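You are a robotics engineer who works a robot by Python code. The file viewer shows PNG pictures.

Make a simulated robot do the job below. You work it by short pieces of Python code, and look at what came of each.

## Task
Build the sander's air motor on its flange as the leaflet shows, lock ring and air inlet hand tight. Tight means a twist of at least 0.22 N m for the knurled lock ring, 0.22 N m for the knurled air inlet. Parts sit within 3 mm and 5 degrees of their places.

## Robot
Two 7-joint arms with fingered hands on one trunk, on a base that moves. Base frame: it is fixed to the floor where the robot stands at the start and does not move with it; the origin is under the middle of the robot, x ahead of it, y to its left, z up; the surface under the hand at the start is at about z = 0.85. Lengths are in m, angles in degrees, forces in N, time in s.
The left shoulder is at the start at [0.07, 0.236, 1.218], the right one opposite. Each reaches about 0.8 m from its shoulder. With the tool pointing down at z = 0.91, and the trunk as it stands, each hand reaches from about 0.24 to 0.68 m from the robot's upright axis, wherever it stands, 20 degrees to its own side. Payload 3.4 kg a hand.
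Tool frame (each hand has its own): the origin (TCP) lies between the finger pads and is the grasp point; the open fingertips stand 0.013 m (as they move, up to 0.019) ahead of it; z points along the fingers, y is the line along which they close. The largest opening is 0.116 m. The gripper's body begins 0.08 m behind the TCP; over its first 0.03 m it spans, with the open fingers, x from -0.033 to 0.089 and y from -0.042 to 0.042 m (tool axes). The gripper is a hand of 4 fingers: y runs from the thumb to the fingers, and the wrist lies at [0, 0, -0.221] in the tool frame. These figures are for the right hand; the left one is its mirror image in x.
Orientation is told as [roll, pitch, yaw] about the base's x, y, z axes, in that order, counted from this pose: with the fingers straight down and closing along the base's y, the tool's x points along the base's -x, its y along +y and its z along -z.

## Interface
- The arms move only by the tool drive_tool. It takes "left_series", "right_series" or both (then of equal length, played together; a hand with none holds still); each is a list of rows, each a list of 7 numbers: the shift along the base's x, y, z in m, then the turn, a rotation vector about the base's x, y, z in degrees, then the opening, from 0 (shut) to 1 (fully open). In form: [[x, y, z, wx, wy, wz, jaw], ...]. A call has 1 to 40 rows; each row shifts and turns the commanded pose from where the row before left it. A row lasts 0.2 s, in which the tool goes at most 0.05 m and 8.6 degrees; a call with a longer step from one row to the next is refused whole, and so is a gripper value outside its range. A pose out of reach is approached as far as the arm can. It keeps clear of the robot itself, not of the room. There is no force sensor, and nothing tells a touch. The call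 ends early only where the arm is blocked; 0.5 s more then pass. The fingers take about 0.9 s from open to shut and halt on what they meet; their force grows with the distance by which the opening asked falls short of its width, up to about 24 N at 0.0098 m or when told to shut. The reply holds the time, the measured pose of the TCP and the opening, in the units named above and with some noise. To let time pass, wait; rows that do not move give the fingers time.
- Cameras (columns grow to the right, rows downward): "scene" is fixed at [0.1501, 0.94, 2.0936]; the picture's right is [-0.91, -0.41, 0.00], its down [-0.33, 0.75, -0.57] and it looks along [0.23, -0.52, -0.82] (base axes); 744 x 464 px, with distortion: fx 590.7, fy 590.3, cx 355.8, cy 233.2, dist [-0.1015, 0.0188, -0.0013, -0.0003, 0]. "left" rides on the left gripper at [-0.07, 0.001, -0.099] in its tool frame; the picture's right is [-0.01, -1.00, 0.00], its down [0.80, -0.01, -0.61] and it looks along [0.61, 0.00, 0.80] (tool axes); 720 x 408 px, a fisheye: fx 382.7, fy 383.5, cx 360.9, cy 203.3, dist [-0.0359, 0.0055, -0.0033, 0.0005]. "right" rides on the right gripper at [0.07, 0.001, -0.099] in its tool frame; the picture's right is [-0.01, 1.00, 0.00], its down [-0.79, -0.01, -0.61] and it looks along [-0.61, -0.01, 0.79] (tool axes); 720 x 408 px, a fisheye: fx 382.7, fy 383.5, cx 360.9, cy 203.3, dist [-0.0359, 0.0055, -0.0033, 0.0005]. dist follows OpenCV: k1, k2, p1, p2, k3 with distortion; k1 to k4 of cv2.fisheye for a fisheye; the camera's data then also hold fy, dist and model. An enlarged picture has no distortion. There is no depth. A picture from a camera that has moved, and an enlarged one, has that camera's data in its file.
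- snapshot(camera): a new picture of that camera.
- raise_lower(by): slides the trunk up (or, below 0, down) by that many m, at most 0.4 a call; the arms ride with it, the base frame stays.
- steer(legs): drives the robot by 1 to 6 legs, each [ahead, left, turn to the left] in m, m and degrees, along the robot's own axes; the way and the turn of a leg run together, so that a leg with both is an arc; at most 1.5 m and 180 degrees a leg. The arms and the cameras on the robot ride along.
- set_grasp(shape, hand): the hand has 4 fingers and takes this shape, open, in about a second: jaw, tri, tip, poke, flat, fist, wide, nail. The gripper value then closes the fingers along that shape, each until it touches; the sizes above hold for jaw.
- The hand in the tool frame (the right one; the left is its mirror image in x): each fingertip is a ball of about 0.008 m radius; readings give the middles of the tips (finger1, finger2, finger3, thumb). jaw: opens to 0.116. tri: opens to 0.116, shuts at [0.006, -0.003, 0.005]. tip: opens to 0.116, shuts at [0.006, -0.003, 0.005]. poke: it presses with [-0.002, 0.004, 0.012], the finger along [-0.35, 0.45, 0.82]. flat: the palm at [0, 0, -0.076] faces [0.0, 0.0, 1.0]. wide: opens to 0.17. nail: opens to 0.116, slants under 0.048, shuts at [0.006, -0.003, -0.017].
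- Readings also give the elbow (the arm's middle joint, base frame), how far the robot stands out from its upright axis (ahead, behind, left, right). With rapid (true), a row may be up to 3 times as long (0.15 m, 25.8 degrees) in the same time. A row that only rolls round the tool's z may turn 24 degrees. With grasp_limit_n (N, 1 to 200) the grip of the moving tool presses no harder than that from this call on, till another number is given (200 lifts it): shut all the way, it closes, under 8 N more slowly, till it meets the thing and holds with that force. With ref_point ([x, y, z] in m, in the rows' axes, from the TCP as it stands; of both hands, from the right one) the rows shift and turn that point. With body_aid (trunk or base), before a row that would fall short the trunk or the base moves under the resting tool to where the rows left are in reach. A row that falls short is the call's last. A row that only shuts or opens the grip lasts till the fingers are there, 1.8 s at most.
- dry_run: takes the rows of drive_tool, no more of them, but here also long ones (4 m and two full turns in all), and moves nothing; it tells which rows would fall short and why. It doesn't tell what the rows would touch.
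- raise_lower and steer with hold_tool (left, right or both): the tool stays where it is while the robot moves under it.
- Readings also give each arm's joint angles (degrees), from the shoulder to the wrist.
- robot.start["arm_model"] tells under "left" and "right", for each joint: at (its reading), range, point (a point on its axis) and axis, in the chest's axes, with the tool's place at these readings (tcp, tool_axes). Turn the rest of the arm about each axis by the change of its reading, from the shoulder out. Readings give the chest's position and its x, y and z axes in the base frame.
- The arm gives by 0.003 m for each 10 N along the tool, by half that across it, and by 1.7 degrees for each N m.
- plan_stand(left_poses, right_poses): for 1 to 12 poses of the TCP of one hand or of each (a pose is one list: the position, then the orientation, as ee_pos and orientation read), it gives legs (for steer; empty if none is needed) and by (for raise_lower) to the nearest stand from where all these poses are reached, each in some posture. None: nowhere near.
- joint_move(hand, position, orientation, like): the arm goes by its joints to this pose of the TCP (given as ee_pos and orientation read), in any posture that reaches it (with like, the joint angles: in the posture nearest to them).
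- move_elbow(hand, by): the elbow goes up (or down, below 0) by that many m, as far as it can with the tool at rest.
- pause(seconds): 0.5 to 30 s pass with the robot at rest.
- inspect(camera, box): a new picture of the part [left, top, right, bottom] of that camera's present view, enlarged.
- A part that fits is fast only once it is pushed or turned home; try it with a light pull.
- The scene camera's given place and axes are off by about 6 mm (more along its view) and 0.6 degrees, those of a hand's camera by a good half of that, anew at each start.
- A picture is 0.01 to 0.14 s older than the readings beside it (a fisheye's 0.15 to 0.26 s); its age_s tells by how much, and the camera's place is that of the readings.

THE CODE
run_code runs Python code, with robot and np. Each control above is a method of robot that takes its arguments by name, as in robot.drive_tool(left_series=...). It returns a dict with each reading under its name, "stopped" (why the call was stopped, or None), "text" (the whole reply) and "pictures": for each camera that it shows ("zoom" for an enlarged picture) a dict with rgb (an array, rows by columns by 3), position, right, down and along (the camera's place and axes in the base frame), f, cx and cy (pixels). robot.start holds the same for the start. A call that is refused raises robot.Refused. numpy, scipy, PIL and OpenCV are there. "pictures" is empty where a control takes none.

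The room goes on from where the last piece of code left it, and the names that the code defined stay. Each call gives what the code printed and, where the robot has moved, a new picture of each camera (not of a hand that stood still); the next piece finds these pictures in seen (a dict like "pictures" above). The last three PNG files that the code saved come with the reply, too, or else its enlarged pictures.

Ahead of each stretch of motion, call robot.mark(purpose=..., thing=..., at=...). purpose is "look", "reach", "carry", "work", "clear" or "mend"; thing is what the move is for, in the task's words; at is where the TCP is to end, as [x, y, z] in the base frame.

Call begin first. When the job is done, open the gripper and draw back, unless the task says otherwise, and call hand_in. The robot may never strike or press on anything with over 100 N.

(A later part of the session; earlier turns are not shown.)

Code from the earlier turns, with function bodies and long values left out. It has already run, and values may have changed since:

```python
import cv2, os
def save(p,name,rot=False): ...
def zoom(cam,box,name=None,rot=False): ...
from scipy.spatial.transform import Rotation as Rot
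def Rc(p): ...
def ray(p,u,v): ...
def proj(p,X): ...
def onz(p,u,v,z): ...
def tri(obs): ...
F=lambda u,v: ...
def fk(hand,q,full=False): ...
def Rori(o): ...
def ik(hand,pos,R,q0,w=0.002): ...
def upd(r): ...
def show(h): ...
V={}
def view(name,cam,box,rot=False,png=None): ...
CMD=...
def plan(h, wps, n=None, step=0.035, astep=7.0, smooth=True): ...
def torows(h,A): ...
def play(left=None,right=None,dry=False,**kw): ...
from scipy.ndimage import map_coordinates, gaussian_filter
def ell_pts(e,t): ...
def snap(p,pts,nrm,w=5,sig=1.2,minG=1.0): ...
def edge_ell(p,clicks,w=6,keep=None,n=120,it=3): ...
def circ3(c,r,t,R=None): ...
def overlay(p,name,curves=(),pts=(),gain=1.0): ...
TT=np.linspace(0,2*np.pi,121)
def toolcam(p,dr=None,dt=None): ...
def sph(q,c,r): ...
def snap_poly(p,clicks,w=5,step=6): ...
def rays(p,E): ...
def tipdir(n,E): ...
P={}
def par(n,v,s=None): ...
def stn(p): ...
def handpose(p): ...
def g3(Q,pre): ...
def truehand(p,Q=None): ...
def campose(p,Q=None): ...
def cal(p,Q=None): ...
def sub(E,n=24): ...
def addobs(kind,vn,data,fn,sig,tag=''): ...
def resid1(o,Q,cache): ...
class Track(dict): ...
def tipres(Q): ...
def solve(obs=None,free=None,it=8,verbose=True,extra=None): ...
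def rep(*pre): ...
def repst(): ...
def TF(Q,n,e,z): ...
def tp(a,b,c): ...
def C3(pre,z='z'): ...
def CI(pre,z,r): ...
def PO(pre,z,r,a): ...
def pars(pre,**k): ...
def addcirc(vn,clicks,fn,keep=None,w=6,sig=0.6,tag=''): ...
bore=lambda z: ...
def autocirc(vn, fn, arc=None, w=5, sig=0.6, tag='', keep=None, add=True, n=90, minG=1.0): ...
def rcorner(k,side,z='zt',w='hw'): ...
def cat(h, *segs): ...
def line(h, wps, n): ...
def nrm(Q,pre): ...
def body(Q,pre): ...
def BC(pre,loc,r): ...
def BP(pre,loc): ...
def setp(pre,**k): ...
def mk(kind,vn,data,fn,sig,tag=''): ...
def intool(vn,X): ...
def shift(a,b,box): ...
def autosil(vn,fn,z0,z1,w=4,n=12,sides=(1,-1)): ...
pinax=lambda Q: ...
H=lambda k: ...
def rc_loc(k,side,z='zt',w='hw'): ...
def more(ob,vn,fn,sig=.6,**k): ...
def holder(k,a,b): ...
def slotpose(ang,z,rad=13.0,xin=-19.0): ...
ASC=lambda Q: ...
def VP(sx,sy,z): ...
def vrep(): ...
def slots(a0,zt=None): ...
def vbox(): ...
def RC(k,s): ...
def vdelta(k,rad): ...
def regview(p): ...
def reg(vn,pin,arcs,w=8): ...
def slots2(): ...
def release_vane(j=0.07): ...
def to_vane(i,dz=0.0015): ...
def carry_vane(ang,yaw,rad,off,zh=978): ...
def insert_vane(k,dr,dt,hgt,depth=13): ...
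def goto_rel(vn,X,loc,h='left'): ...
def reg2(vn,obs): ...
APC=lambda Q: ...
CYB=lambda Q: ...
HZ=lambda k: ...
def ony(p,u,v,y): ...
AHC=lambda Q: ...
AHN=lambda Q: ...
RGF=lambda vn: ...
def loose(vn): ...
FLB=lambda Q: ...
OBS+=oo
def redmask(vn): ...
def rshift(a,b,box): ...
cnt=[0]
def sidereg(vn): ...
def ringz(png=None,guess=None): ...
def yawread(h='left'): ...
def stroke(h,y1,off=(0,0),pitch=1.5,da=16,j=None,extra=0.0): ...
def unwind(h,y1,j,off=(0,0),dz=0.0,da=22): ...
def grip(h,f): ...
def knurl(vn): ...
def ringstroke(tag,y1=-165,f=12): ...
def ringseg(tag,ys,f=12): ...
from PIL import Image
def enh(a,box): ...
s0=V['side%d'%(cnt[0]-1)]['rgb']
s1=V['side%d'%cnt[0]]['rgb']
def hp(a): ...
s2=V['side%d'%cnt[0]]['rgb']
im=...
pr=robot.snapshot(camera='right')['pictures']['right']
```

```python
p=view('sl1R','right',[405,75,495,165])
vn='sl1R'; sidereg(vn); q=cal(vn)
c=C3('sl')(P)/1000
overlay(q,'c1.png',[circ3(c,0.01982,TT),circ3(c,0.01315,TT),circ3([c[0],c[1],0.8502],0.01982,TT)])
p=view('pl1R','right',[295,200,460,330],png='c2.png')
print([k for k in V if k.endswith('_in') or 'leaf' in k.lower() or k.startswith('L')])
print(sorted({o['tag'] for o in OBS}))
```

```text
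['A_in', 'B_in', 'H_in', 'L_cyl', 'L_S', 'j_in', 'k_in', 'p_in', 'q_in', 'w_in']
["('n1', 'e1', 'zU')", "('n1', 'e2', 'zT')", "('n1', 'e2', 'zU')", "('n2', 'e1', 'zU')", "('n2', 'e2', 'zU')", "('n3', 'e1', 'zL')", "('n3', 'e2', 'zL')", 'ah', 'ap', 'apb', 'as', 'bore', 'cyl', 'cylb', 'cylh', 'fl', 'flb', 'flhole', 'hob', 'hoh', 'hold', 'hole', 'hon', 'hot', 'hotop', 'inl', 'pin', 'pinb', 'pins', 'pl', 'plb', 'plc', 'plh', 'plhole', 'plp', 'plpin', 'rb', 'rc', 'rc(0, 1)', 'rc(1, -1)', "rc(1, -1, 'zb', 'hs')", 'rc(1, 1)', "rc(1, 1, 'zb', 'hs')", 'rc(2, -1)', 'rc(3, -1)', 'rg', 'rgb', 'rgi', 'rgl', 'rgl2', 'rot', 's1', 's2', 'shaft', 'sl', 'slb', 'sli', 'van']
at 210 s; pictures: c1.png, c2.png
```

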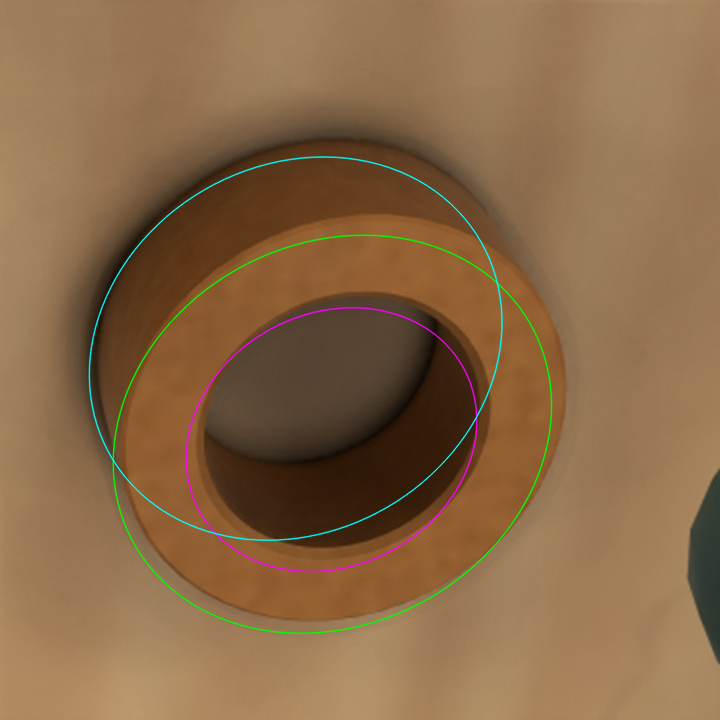

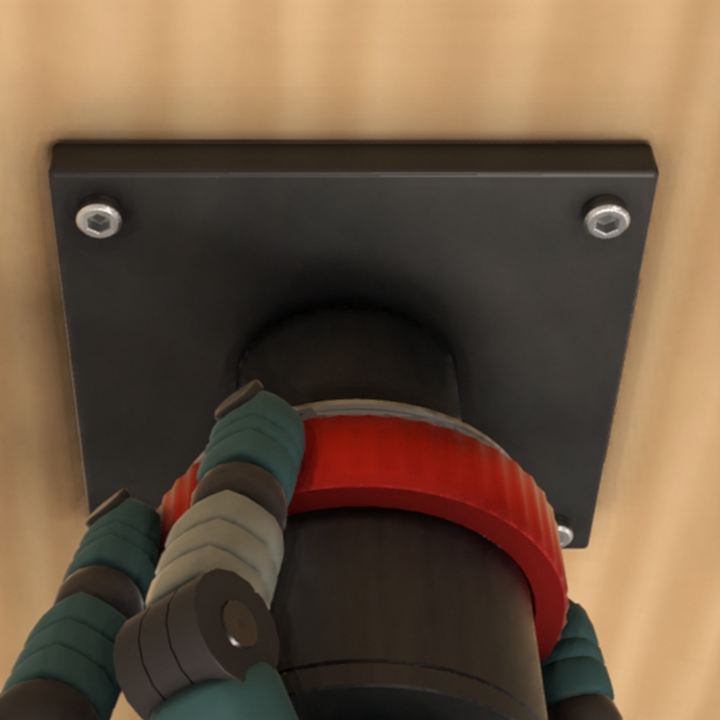

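```python
n0=len(OBS)
SLT=CI('sl','z','r'); SLI=CI('sl','z','ri')
E1,e=edge_ell(V['sl1R'],[(372,214),(520,272),(565,390),(480,560),(300,620),(170,570),(125,450),(210,282)],w=5)
E2,e=edge_ell(V['sl1R'],[(365,291),(465,330),(490,400),(430,520),(320,558),(225,525),(197,450),(260,328)],w=4)
pars('s2',x=P['sl.x'],y=P['sl.y'],z=P['sl.z'],r=19.82,ri=13.15)
ob=[mk('circ','sl1R',sub(E1),CI('s2','z','r'),0.6),mk('circ','sl1R',sub(E2),CI('s2','z','ri'),0.6)]
solve(ob,free=['s2.x','s2.y','s2.r']); rep('s2.')
q=cal('sl1R'); c=C3('s2')(P)/1000
overlay(q,'c1.png',[circ3(c,P['s2.r']/1000,TT),circ3(c,P['s2.ri']/1000,TT),circ3([c[0],c[1],0.8502],P['s2.r']/1000,TT)],[E1,E2])
t,R=truehand(V['sl1R']); print('true-cmd',((t-CMD['right']['p'])*1000).round(1))
im=np.concatenate([np.concatenate([cv2.resize(V[k]['rgb'],(480,480)) for k in ks],1) for ks in (['A_in','B_in','H_in'],['k_in','q_in','w_in'])],0)
Image.fromarray(im).save('c2.png')
view('lf9','scene',[240,40,400,240],png='c3.png')
```

```text
rms/sig 1.93 bad: ['sl1R::1.5']
s2.x=359.53(0.01)  s2.y=24.92(0.01)  s2.z=862.61(0.38)  s2.r=20.54(0.02)  s2.ri=13.64(0.01)
true-cmd [-0.3 -3.4  1.7]
at 210 s; pictures: c1.png, c2.png, c3.png
```

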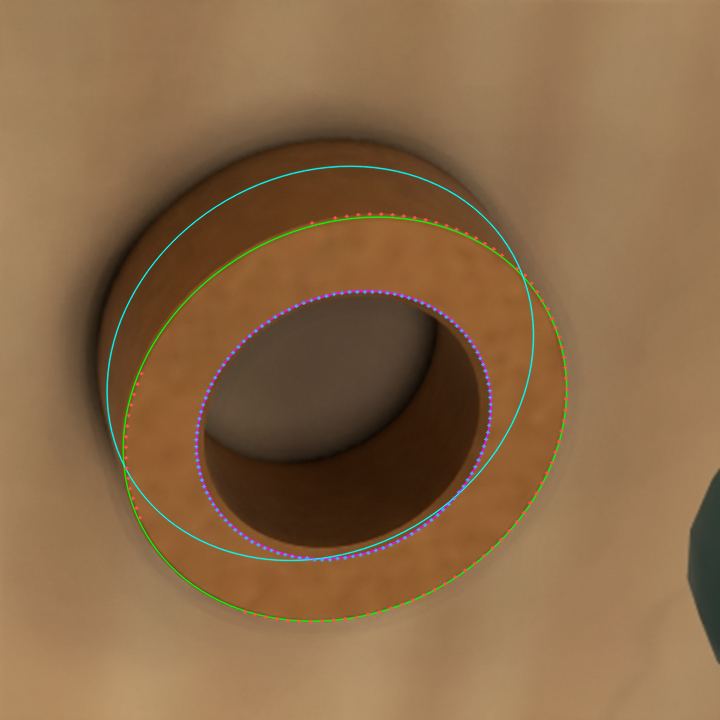

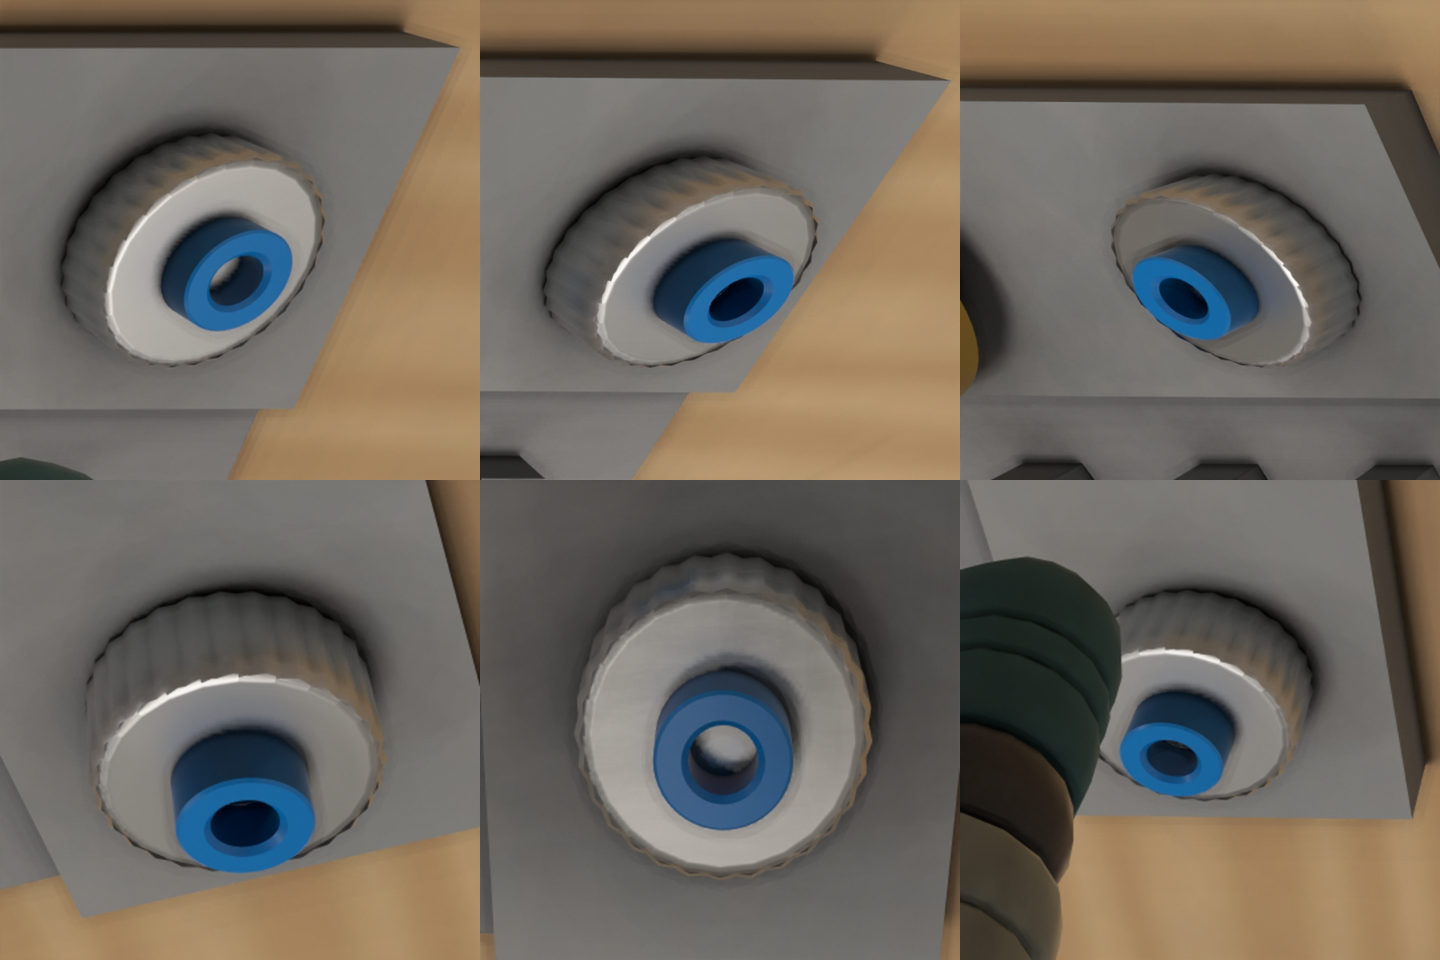

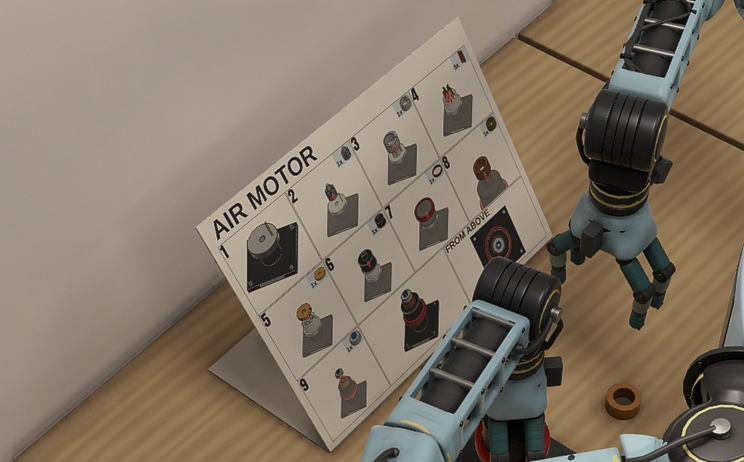

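```python
o2=[o for o in OBS if o['tag']=='s2']; print(len(o2),[o['k'] for o in o2]); rep('s1.')
setp('s2',x=P['s1.x'],y=P['s1.y'])
T=Track(P); [resid1(o,T,{}) for o in o2]; print([k for k in T.used if k.startswith('s')])
solve(o2,free=['s2.x','s2.y']); rep('s2.')
print([k for k in P if k.startswith('sv') or k.startswith('inl') or k.startswith('ik') ])
pars('sv',x=P['sl.x'],y=P['sl.y'],z=P['sl.z'],r=19.82,ri=13.15)
ob=[mk('circ','sl1R',sub(E1),CI('sv','z','r'),0.6),mk('circ','sl1R',sub(E2),CI('sv','z','ri'),0.6)]
solve(ob,free=['sv.x','sv.y','sv.r']); rep('sv.')
q=cal('sl1R'); c=C3('sv')(P)/1000
overlay(q,'c1.png',[circ3(c,P['sv.r']/1000,TT),circ3(c,P['sv.ri']/1000,TT),circ3([c[0],c[1],0.8502],P['sv.r']/1000,TT)],[E1,E2])
rep('inl')
ims=[]
for k in ['A_in','k_in','q_in','H_in']:
    q=cal(k); c=np.array([P['inl.x'],P['inl.y'],P['inl.z']])/1000
    overlay(q,'t.png',[circ3(c,0.008,TT),circ3([c[0],c[1],0.8782],0.017,TT),circ3([c[0],c[1],0.8642],0.017,TT),circ3([c[0],c[1],0.8782],0.008,TT)])
    ims.append(np.array(Image.open('t.png')))
Image.fromarray(np.concatenate([np.concatenate(ims[:2],1),np.concatenate(ims[2:],1)],0)).save('c2.png')
```

```text
6 ['pt', 'pt', 'pt', 'pt', 'pt', 'pt']
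s1.x=505.36(0.28)  s1.y=193.13(0.33)  s1.z=862.55(0.38)
['scene.tz', 'scene.ry', 's2.y', 's2.x', 'scene.tx', 'scene.rx', 'scene.rz', 's2.z', 'scene.ty']
rms/sig 0.80 bad: []
s2.x=408.30(0.10)  s2.y=218.65(0.15)  s2.z=862.61(0.38)  s2.r=20.54(0.02)  s2.ri=13.64(0.01)
['inl.x', 'inl.y', 'inl.z', 'inl.r']
rms/sig 1.94 bad: ['sl1R::1.5']
sv.x=360.38(0.01)  sv.y=21.53(0.01)  sv.z=868.96(0.00)  sv.r=19.98(0.01)  sv.ri=13.26(0.01)
inl.x=495.79(0.44)  inl.y=355.32(0.50)  inl.z=885.51(0.61)  inl.r=8.00(0.00)
at 210 s; pictures: c1.png, t.png, c2.png
```

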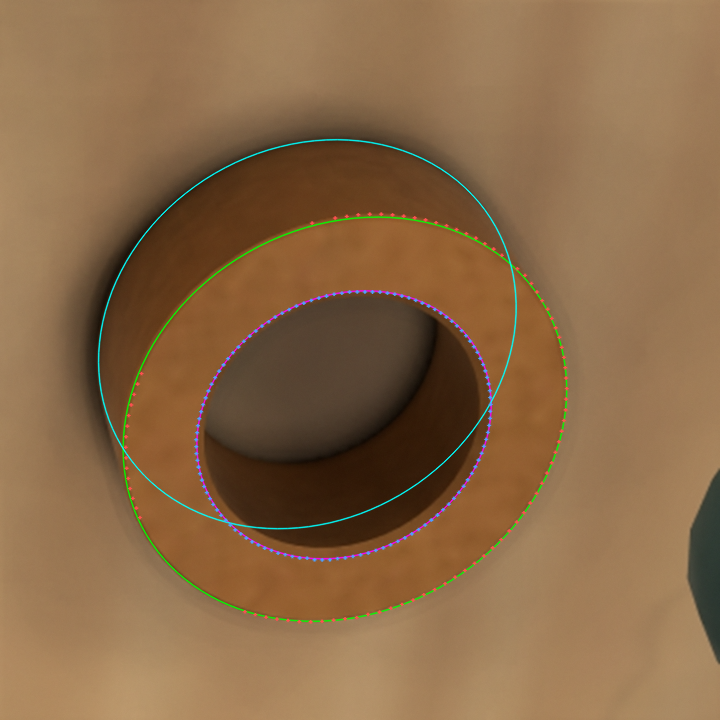

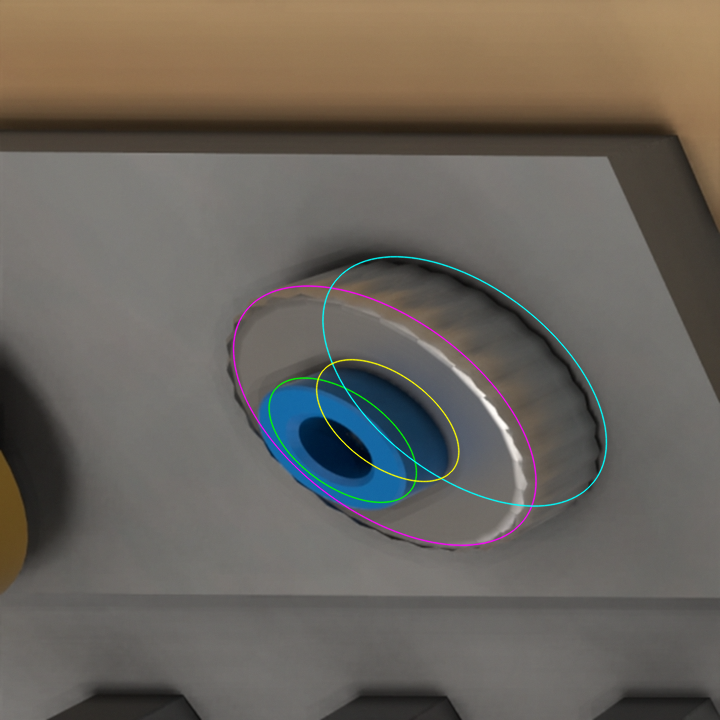

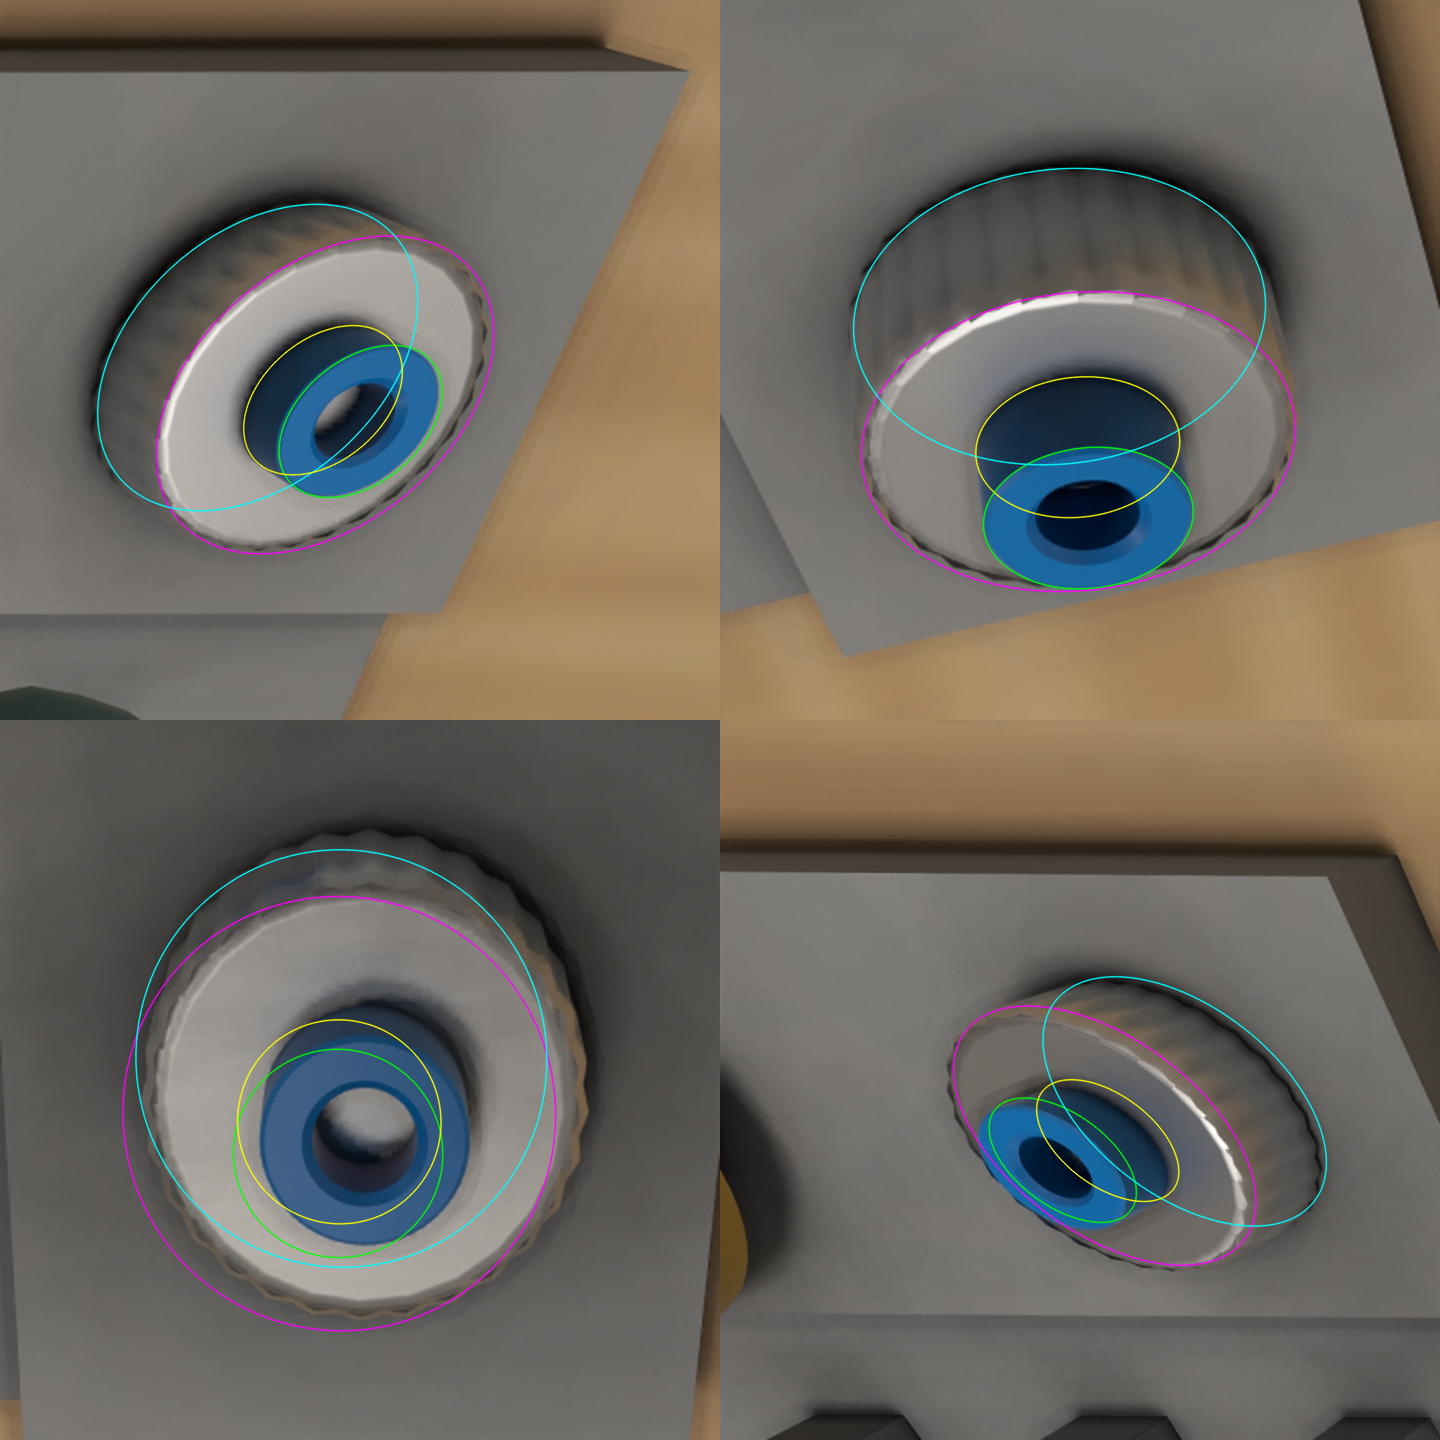

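```python
pl=CMD['left']['p'].copy()
AL=cat('left',([(None,None,0.76)],dict(n=2)),([([pl[0],pl[1],1.03],None,None),([0.4955,0.354,1.035],75.5,0.38)],dict()))
AR=plan('right',[([0.372,0.014,0.925],None,0.5),([0.3607,0.0245,0.905],None,0.42)],n=len(AL)-2)
AR=np.r_[[np.r_[CMD['right']['p'],CMD['right']['o'],CMD['right']['j']]]*2,AR]
print(AL.round(3)); print(AR.round(3))
play(AL,AR,dry=True)
keep=dict(CMD['right'])
B=cat('right',([([0.3607,0.0245,0.905],None,0.42)],{}),([([0.3607,0.0245,0.866],None,0.42)],{}),([([0.3607,0.0245,0.9],None,None),([0.415,0.06,1.0],None,None),([0.444,0.16,1.012],None,None)],{}),([([0.444,0.16,0.968],None,None)],{}))
play(right=B,dry=True)
```

```text
[[ 0.445  0.156  0.917  0.     0.    28.     0.38 ]
 [ 0.445  0.156  0.917  0.     0.    28.     0.76 ]
 [ 0.445  0.156  0.935  0.     0.    28.     0.76 ]
 [ 0.445  0.156  0.968  0.     0.    28.     0.76 ]
 [ 0.446  0.16   1.     0.     0.    28.932  0.753]
 [ 0.451  0.18   1.024  0.     0.    33.666  0.715]
 [ 0.458  0.207  1.031  0.     0.    40.152  0.663]
 [ 0.465  0.234  1.032  0.     0.    46.638  0.611]
 [ 0.472  0.261  1.033  0.     0.    53.124  0.559]
 [ 0.479  0.288  1.033  0.     0.    59.61   0.507]
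 [ 0.486  0.315  1.034  0.     0.    66.096  0.455]
 [ 0.492  0.342  1.035  0.     0.    72.581  0.403]
 [ 0.496  0.354  1.035  0.     0.    75.5    0.38 ]]
[[ 0.408 -0.02   0.99   0.     0.    75.5    0.75 ]
 [ 0.408 -0.02   0.99   0.     0.    75.5    0.75 ]
 [ 0.405 -0.018  0.985  0.     0.    75.5    0.732]
 [ 0.401 -0.013  0.977  0.     0.    75.5    0.699]
 [ 0.396 -0.009  0.968  0.     0.    75.5    0.667]
 [ 0.391 -0.004  0.96   0.     0.    75.5    0.634]
 [ 0.387  0.     0.951  0.     0.    75.5    0.601]
 [ 0.382  0.005  0.943  0.     0.    75.5    0.568]
 [ 0.377  0.009  0.934  0.     0.    75.5    0.536]
 [ 0.372  0.014  0.926  0.     0.    75.5    0.503]
 [ 0.368  0.018  0.917  0.     0.    75.5    0.469]
 [ 0.363  0.022  0.909  0.     0.    75.5    0.435]
 [ 0.361  0.024  0.905  0.     0.    75.5    0.42 ]]
every row is in reach
right hand would fall short: row 14, 15, 16, 18 (row 14: the arm would meet the other arm; short by 0.031 m and 0.0 degrees; the last pose is in reach with the trunk moved by -0.15 m; with body_aid the robot looks for a place from which the rows are in reach)
right fingertips at the last pose, as now bent (base frame): [[0.389, 0.153, 0.963], [0.399, 0.19, 0.963], [0.498, 0.164, 0.963], [0.488, 0.129, 0.964]]
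at 210 s; pictures: scene
```

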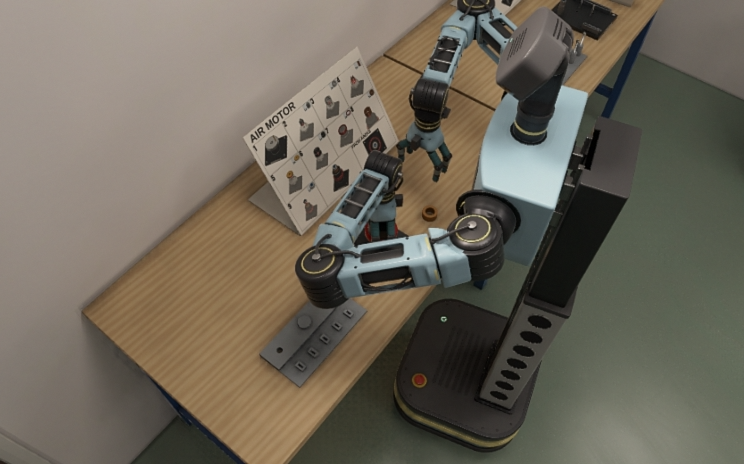

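```python
robot.mark(purpose='clear',thing='lock ring',at=[0.4455,0.16,1.0])
r=play(AL[:2],grasp_limit_n=200) if False else None
robot.mark(purpose='reach',thing='sleeve (right hand) and air inlet (left hand)',at=[0.3607,0.0245,0.905])
r=play(AL,AR)
p=view('sl2R','right',[270,110,450,290],png='c1.png')
```

```text
left [0.4939, 0.355, 1.0323] [0.3, -0.1, 75.9] gap 0.0423 q [83.3, 73.3, -77.8, 129.8, -87.8, 95.9, 42.2] t 213.7
   tips [[-0.0189, 0.0294, 0.0056], [0.0191, 0.029, 0.0045], [0.0186, -0.0286, 0.0054], [-0.0189, -0.0305, 0.0052]] chest [0.1291, 0.1, 1.2301]
   cmd [0.4955 0.354  1.035 ] [ 0.   0.  75.5] err mm [-1.6  1.  -2.7]
right [0.3603, 0.0226, 0.9045] [0.0, 0.1, 75.3] gap 0.0485 q [77.4, 34.9, -105.9, 140.6, 65.4, -83.8, -56.9] t 213.7
   tips [[0.0186, 0.0323, 0.0035], [-0.0189, 0.0324, 0.0047], [-0.0185, -0.0323, 0.0035], [0.0181, -0.0322, 0.0047]] chest [0.1291, 0.1, 1.2301]
   cmd [0.3607 0.0245 0.905 ] [ 0.   0.  75.5] err mm [-0.4 -1.9 -0.5]
["left joints allow a turn about the tool's z of: [210.0, -130.0]", "right joints allow a turn about the tool's z of: [250.0, -120.0]"]
at 214 s; pictures: scene, right, left, c1.png
```

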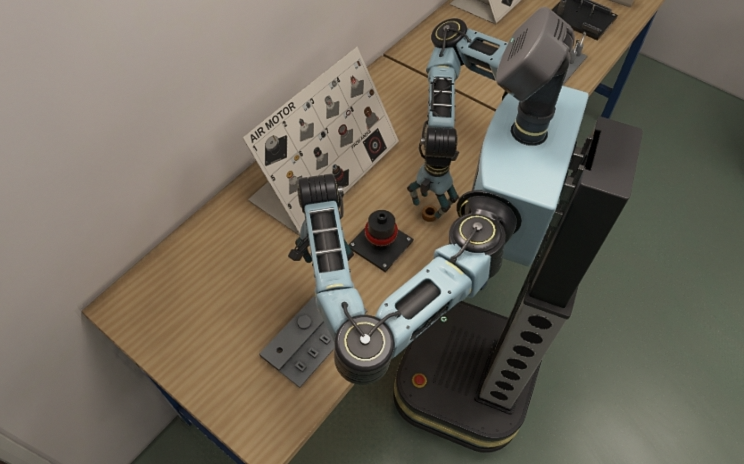

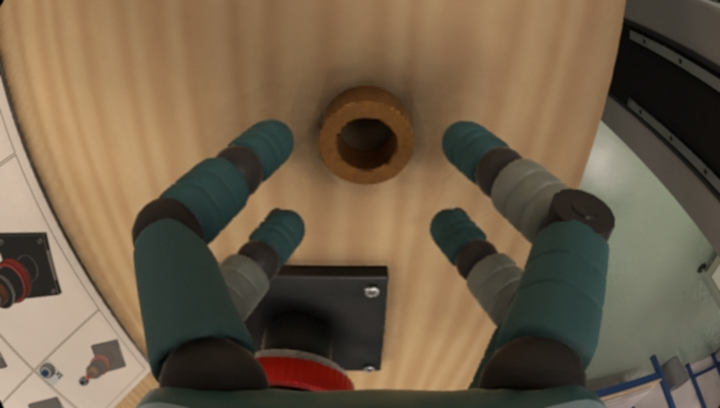

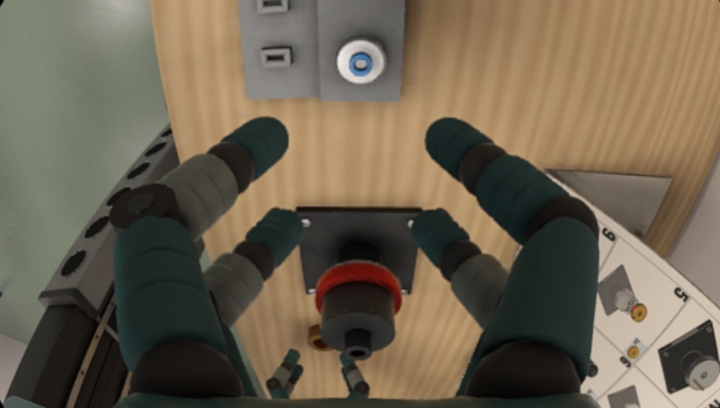

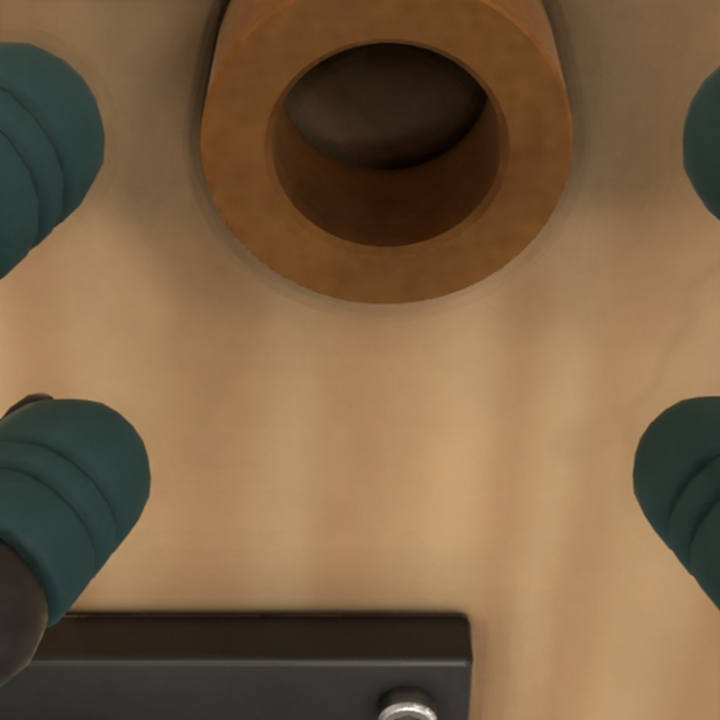

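```python
vn='sl3R'; view(vn,'right',[300,70,434,204]); loose(vn)
E1=autocirc(vn,CI('sv','z','r'),arc=(-10,170),w=14,add=False,minG=4)
E2=autocirc(vn,CI('sv','z','ri'),arc=(180,330),w=14,add=False,minG=4)
E3=autocirc(vn,lambda Q:(np.array([Q['sv.x'],Q['sv.y'],850.2]),Q['sv.r']),arc=(200,310),w=14,add=False,minG=4)
q=cal(vn); c=C3('sv')(P)/1000
overlay(q,'c1.png',[circ3(c,P['sv.r']/1000,TT),circ3(c,P['sv.ri']/1000,TT),circ3([c[0],c[1],0.8502],P['sv.r']/1000,TT)],[E1,E2,E3],gain=1.5)
vn='M_L'; view(vn,'left',[295,240,425,370]); loose(vn); q=cal(vn)
def cc(fn): 
    o=fn(P); R=None if len(o)<3 else Rot.align_vectors([o[2]],[[0,0,1]])[0].as_matrix()
    return circ3(np.array(o[0])/1000,o[1]/1000,TT,R)
overlay(q,'c2.png',[cc(AHC),cc(AHN),cc(FLB)],gain=2)
vn='I_L'; view(vn,'left',[325,25,397,97]); q=cal(vn); c=C3('inl')(P)/1000
overlay(q,'c3.png',[circ3(c,0.008,TT),circ3([c[0],c[1],0.8782],0.017,TT),circ3([c[0],c[1],0.8642],0.017,TT)])
```

```text
at 214 s; pictures: c1.png, c2.png, c3.png
```

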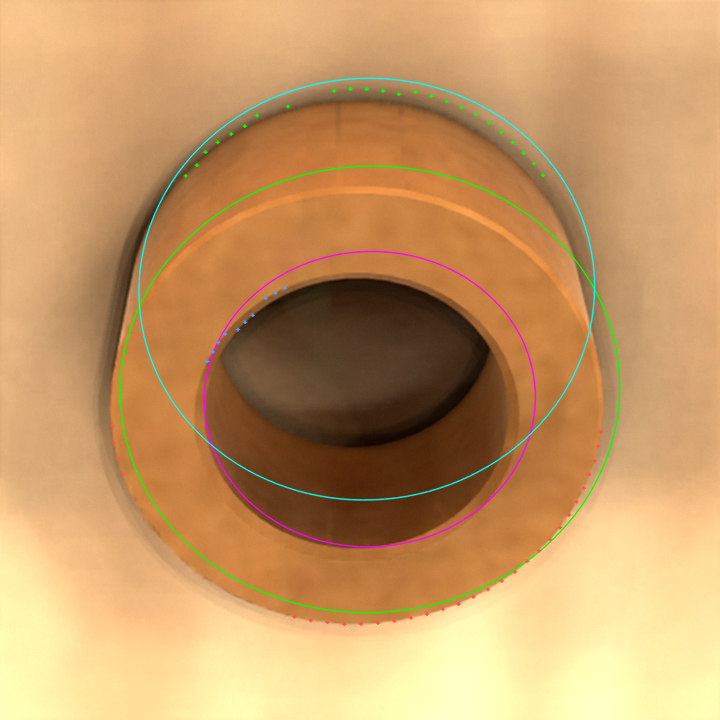

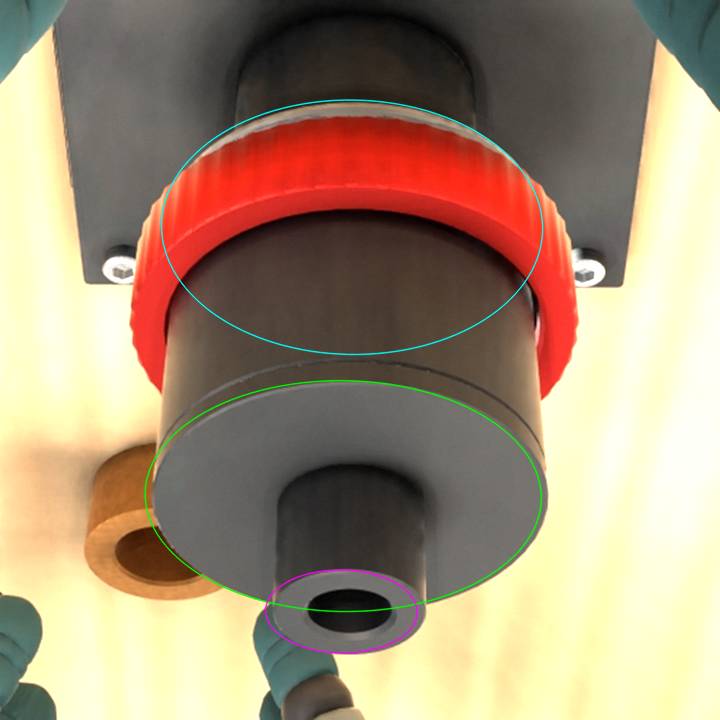

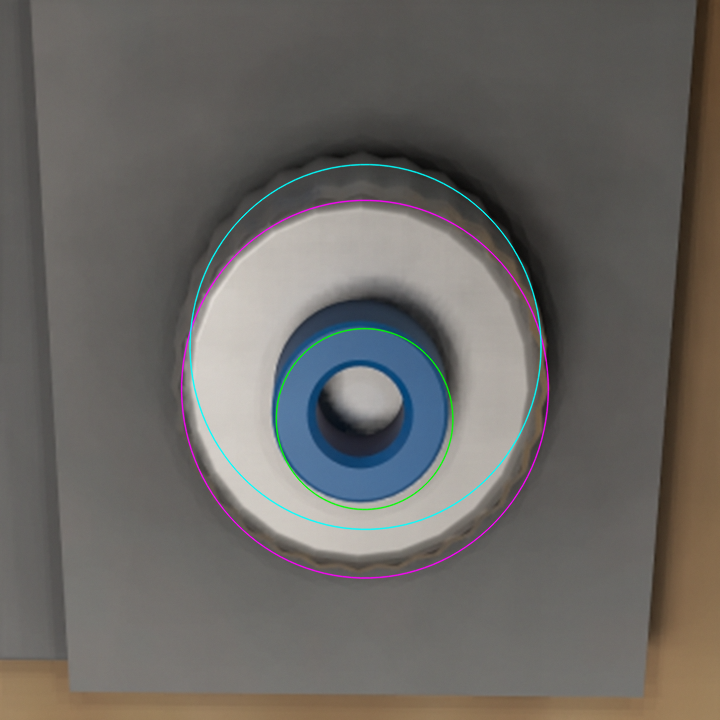

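```python
vn='sl3R'
E1,e=edge_ell(V[vn],[(356,184),(520,248),(602,400),(530,560),(356,624),(180,555),(112,410),(180,258)],w=5,keep=lambda x,y:y>420)
E2,e=edge_ell(V[vn],[(356,272),(470,312),(520,412),(470,520),(356,560),(240,515),(195,412),(245,310)],w=4,keep=lambda x,y:y<470)
E3=snap(V[vn],*(lambda t:(np.stack([356+222*np.sin(t),305-205*np.cos(t)],1),np.stack([np.sin(t),-np.cos(t)],1)))(np.radians(np.arange(-50,51,4))),w=6)
s=stn(V[vn])
ob=[mk('circ',vn,sub(E1),CI('sl','z','r'),0.8),mk('circ',vn,sub(E2),CI('sl','z','ri'),0.8),mk('circ',vn,E3,CI('sl','zb','r'),1.2)]
solve(ob,free=[s+'.t']); rep(s+'.t')
q=cal(vn); overlay(q,'c1.png',[cc(CI('sl','z','r')),cc(CI('sl','z','ri')),cc(CI('sl','zb','r'))],[E1,E2,E3],gain=1.5)
X=np.array([P['sl.x'],P['sl.y'],850.2]); print(intool(vn,X))
tg=goto_rel(vn,X,[0,0,16.3],'right'); print(tg)
```

```text
rms/sig 1.45 bad: ['sl3R::2.8']
r@0.3434,-0.0443,1.0038.tx=-0.23(0.02)  r@0.3434,-0.0443,1.0038.ty=-0.48(0.04)  r@0.3434,-0.0443,1.0038.tz=0.85(0.07)
[ 0.2971 -0.0474 55.5658]
delta mm [ -0.   -0.2 -39.3] true-cmd [ 1.  -1.6  0.8]
[0.3607 0.0243 0.8657]
at 214 s; pictures: c1.png
```

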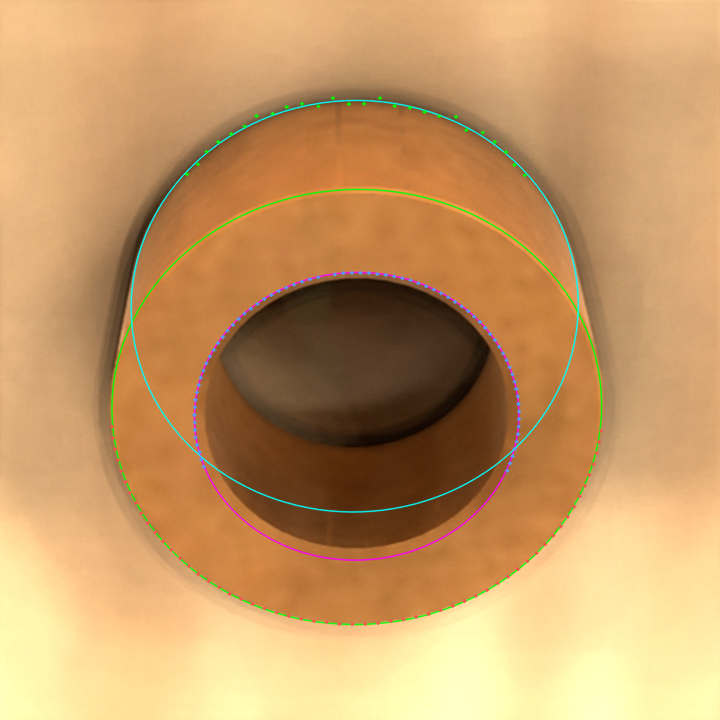

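```python
robot.mark(purpose='reach',thing='sleeve',at=[float(x) for x in tg])
r=play(right=cat('right',([(tg,None,0.36)],dict(n=3)),([(None,None,0)],{})),grasp_limit_n=8)
p=view('sl4R','right',[270,110,470,310],png='c1.png')
```

```text
right [0.3595, 0.0236, 0.8641] [-0.1, 0.0, 75.3] gap 0.0192 q [74.2, 34.4, -109.7, 137.3, 59.7, -81.2, -57.8] t 216.1
   tips [[0.0195, 0.0165, 0.0047], [-0.0191, 0.0174, 0.0034], [-0.0179, -0.0173, 0.0039], [0.019, -0.0146, 0.0045]] chest [0.1275, 0.1004, 1.2226]
   cmd [0.3607 0.0243 0.8657] [ 0.   0.  75.5] err mm [-1.2 -0.7 -1.6]
["right joints allow a turn about the tool's z of: [260.0, -140.0]"]
at 216 s; pictures: scene, right, c1.png
```

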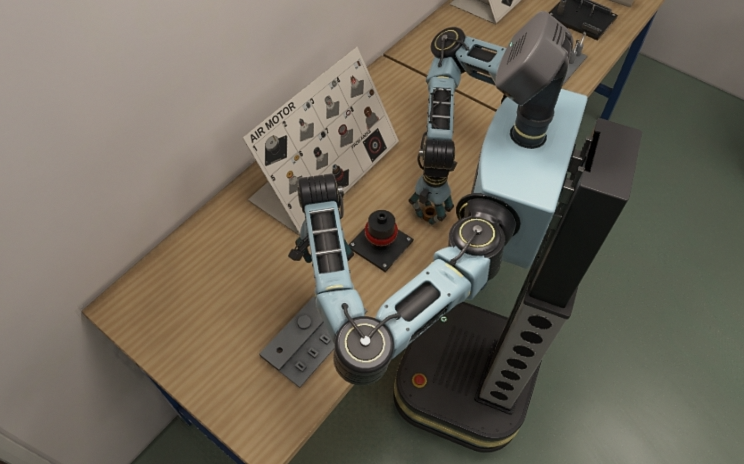

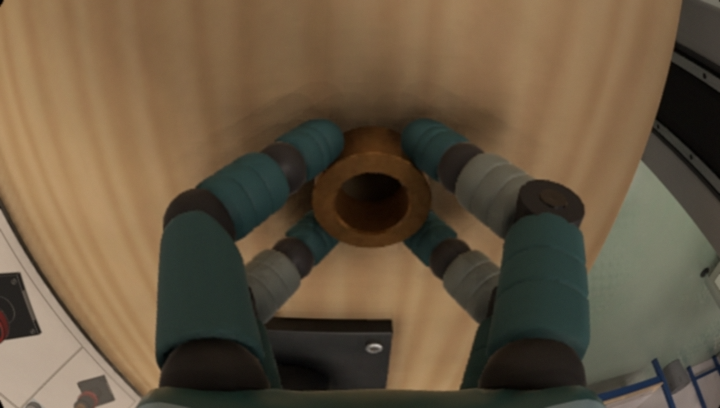

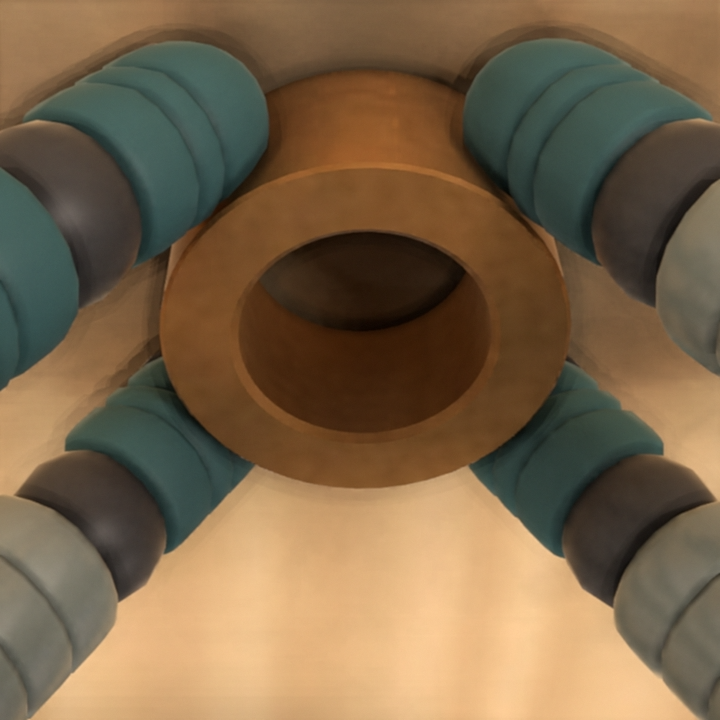

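```python
p0=CMD['right']['p'].copy()
B=plan('right',[(p0+[0,0,0.045],None,None),([0.412,0.058,1.005],None,None),([0.4438,0.159,1.012],None,None)],step=0.03)
print(B[:,:3].round(3))
r=play(right=B,dry=True)
if 'every row' in r['text']:
    robot.mark(purpose='carry',thing='sleeve',at=[0.4438,0.159,0.968])
    r=play(right=B)
    view('sl5R','right',[290,100,450,260],png='c1.png'); view('sl5L','left',[300,280,420,400],png='c2.png')
```

```text
[[0.361 0.024 0.881]
 [0.363 0.026 0.909]
 [0.373 0.033 0.934]
 [0.386 0.041 0.958]
 [0.399 0.052 0.98 ]
 [0.412 0.07  0.997]
 [0.423 0.094 1.006]
 [0.432 0.12  1.009]
 [0.44  0.147 1.011]
 [0.444 0.159 1.012]]
every row is in reach
right [0.4439, 0.1588, 1.0114] [0.0, 0.2, 75.4] gap 0.0185 q [89.6, 7.9, -87.5, 108.9, 90.4, -92.5, -64.5] t 218.8
   tips [[0.0195, 0.0165, 0.0047], [-0.0191, 0.0174, 0.0034], [-0.0189, -0.0155, 0.0043], [0.019, -0.0146, 0.0045]] chest [0.1279, 0.1005, 1.221]
   cmd [0.4438 0.159  1.012 ] [ 0.   0.  75.5] err mm [ 0.1 -0.2 -0.6]
["right joints allow a turn about the tool's z of: [230.0, -100.0]"]
at 219 s; pictures: scene, right, c1.png, c2.png
```

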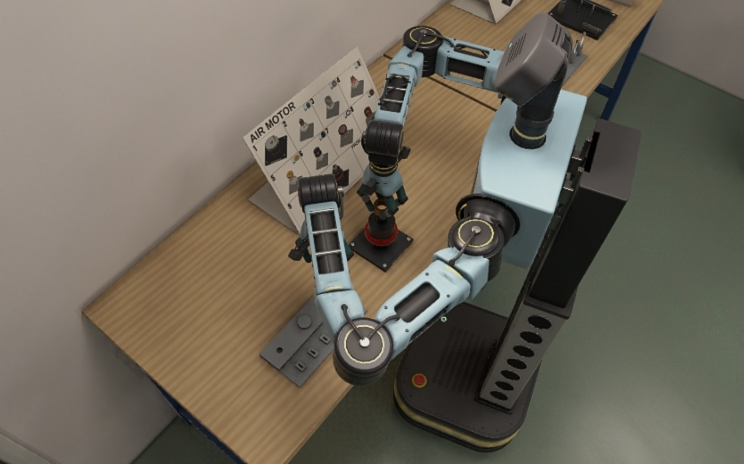

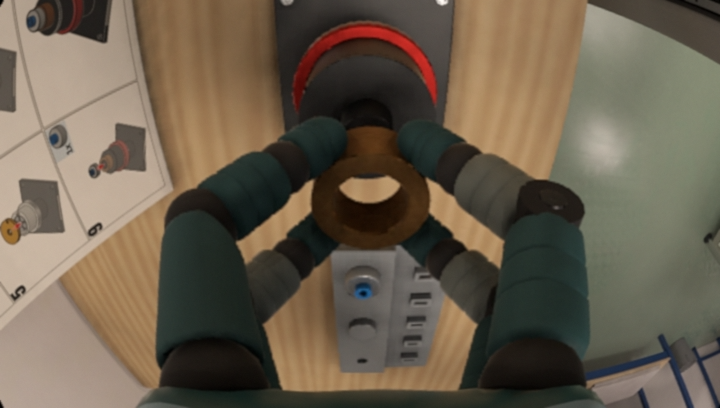

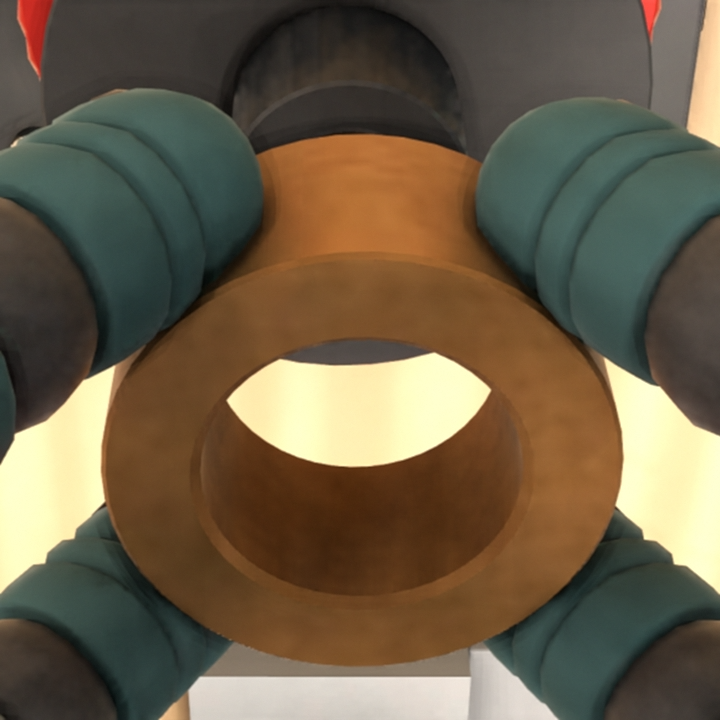

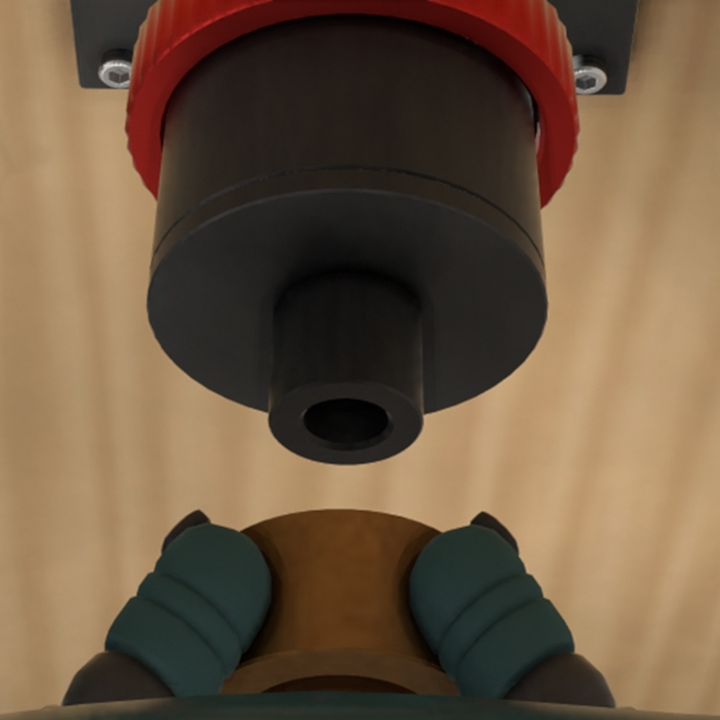

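```python
print([k for k in P if k.startswith('hsl') or k.startswith('mt.')]); rep('ho.')
view('sl6R','right',[285,10,450,175])
for vn in ('sl5R','sl6R','sl5L'): loose(vn)
t,R=truehand(V['sl5R']); c=t*1000+R@np.array([0,0,15.5])
pars('hsl',x=c[0],y=c[1],z=c[2],nx=0,ny=0,a=0)
H=18.76
ims=[]
for vn in ('sl5R','sl6R','sl5L'):
    overlay(cal(vn),'t.png',[cc(AHC),cc(AHN),cc(BC('hsl',[0,0,H],'sl.r')),cc(BC('hsl',[0,0,H],'sl.ri')),cc(BC('hsl',[0,0,0],'sl.r')),cc(BC('hsl',[0,0,0],12.3))],gain=1.6); ims.append(np.array(Image.open('t.png')))
Image.fromarray(np.concatenate(ims[:2],1)).save('c1.png'); Image.fromarray(ims[2]).save('c2.png')
import os; os.remove('t.png')
```

```text
[]
ho.x=321.01(0.30)  ho.y=-95.41(0.39)  ho.z=892.75(0.28)  ho.r=32.41(0.04)  ho.zn=911.89(0.28)  ho.rn=11.81(0.09)  ho.rb=35.19(0.09)  ho.zb=850.24(0.26)  ho.rh=7.45(0.06)
at 219 s; pictures: c1.png, c2.png
```

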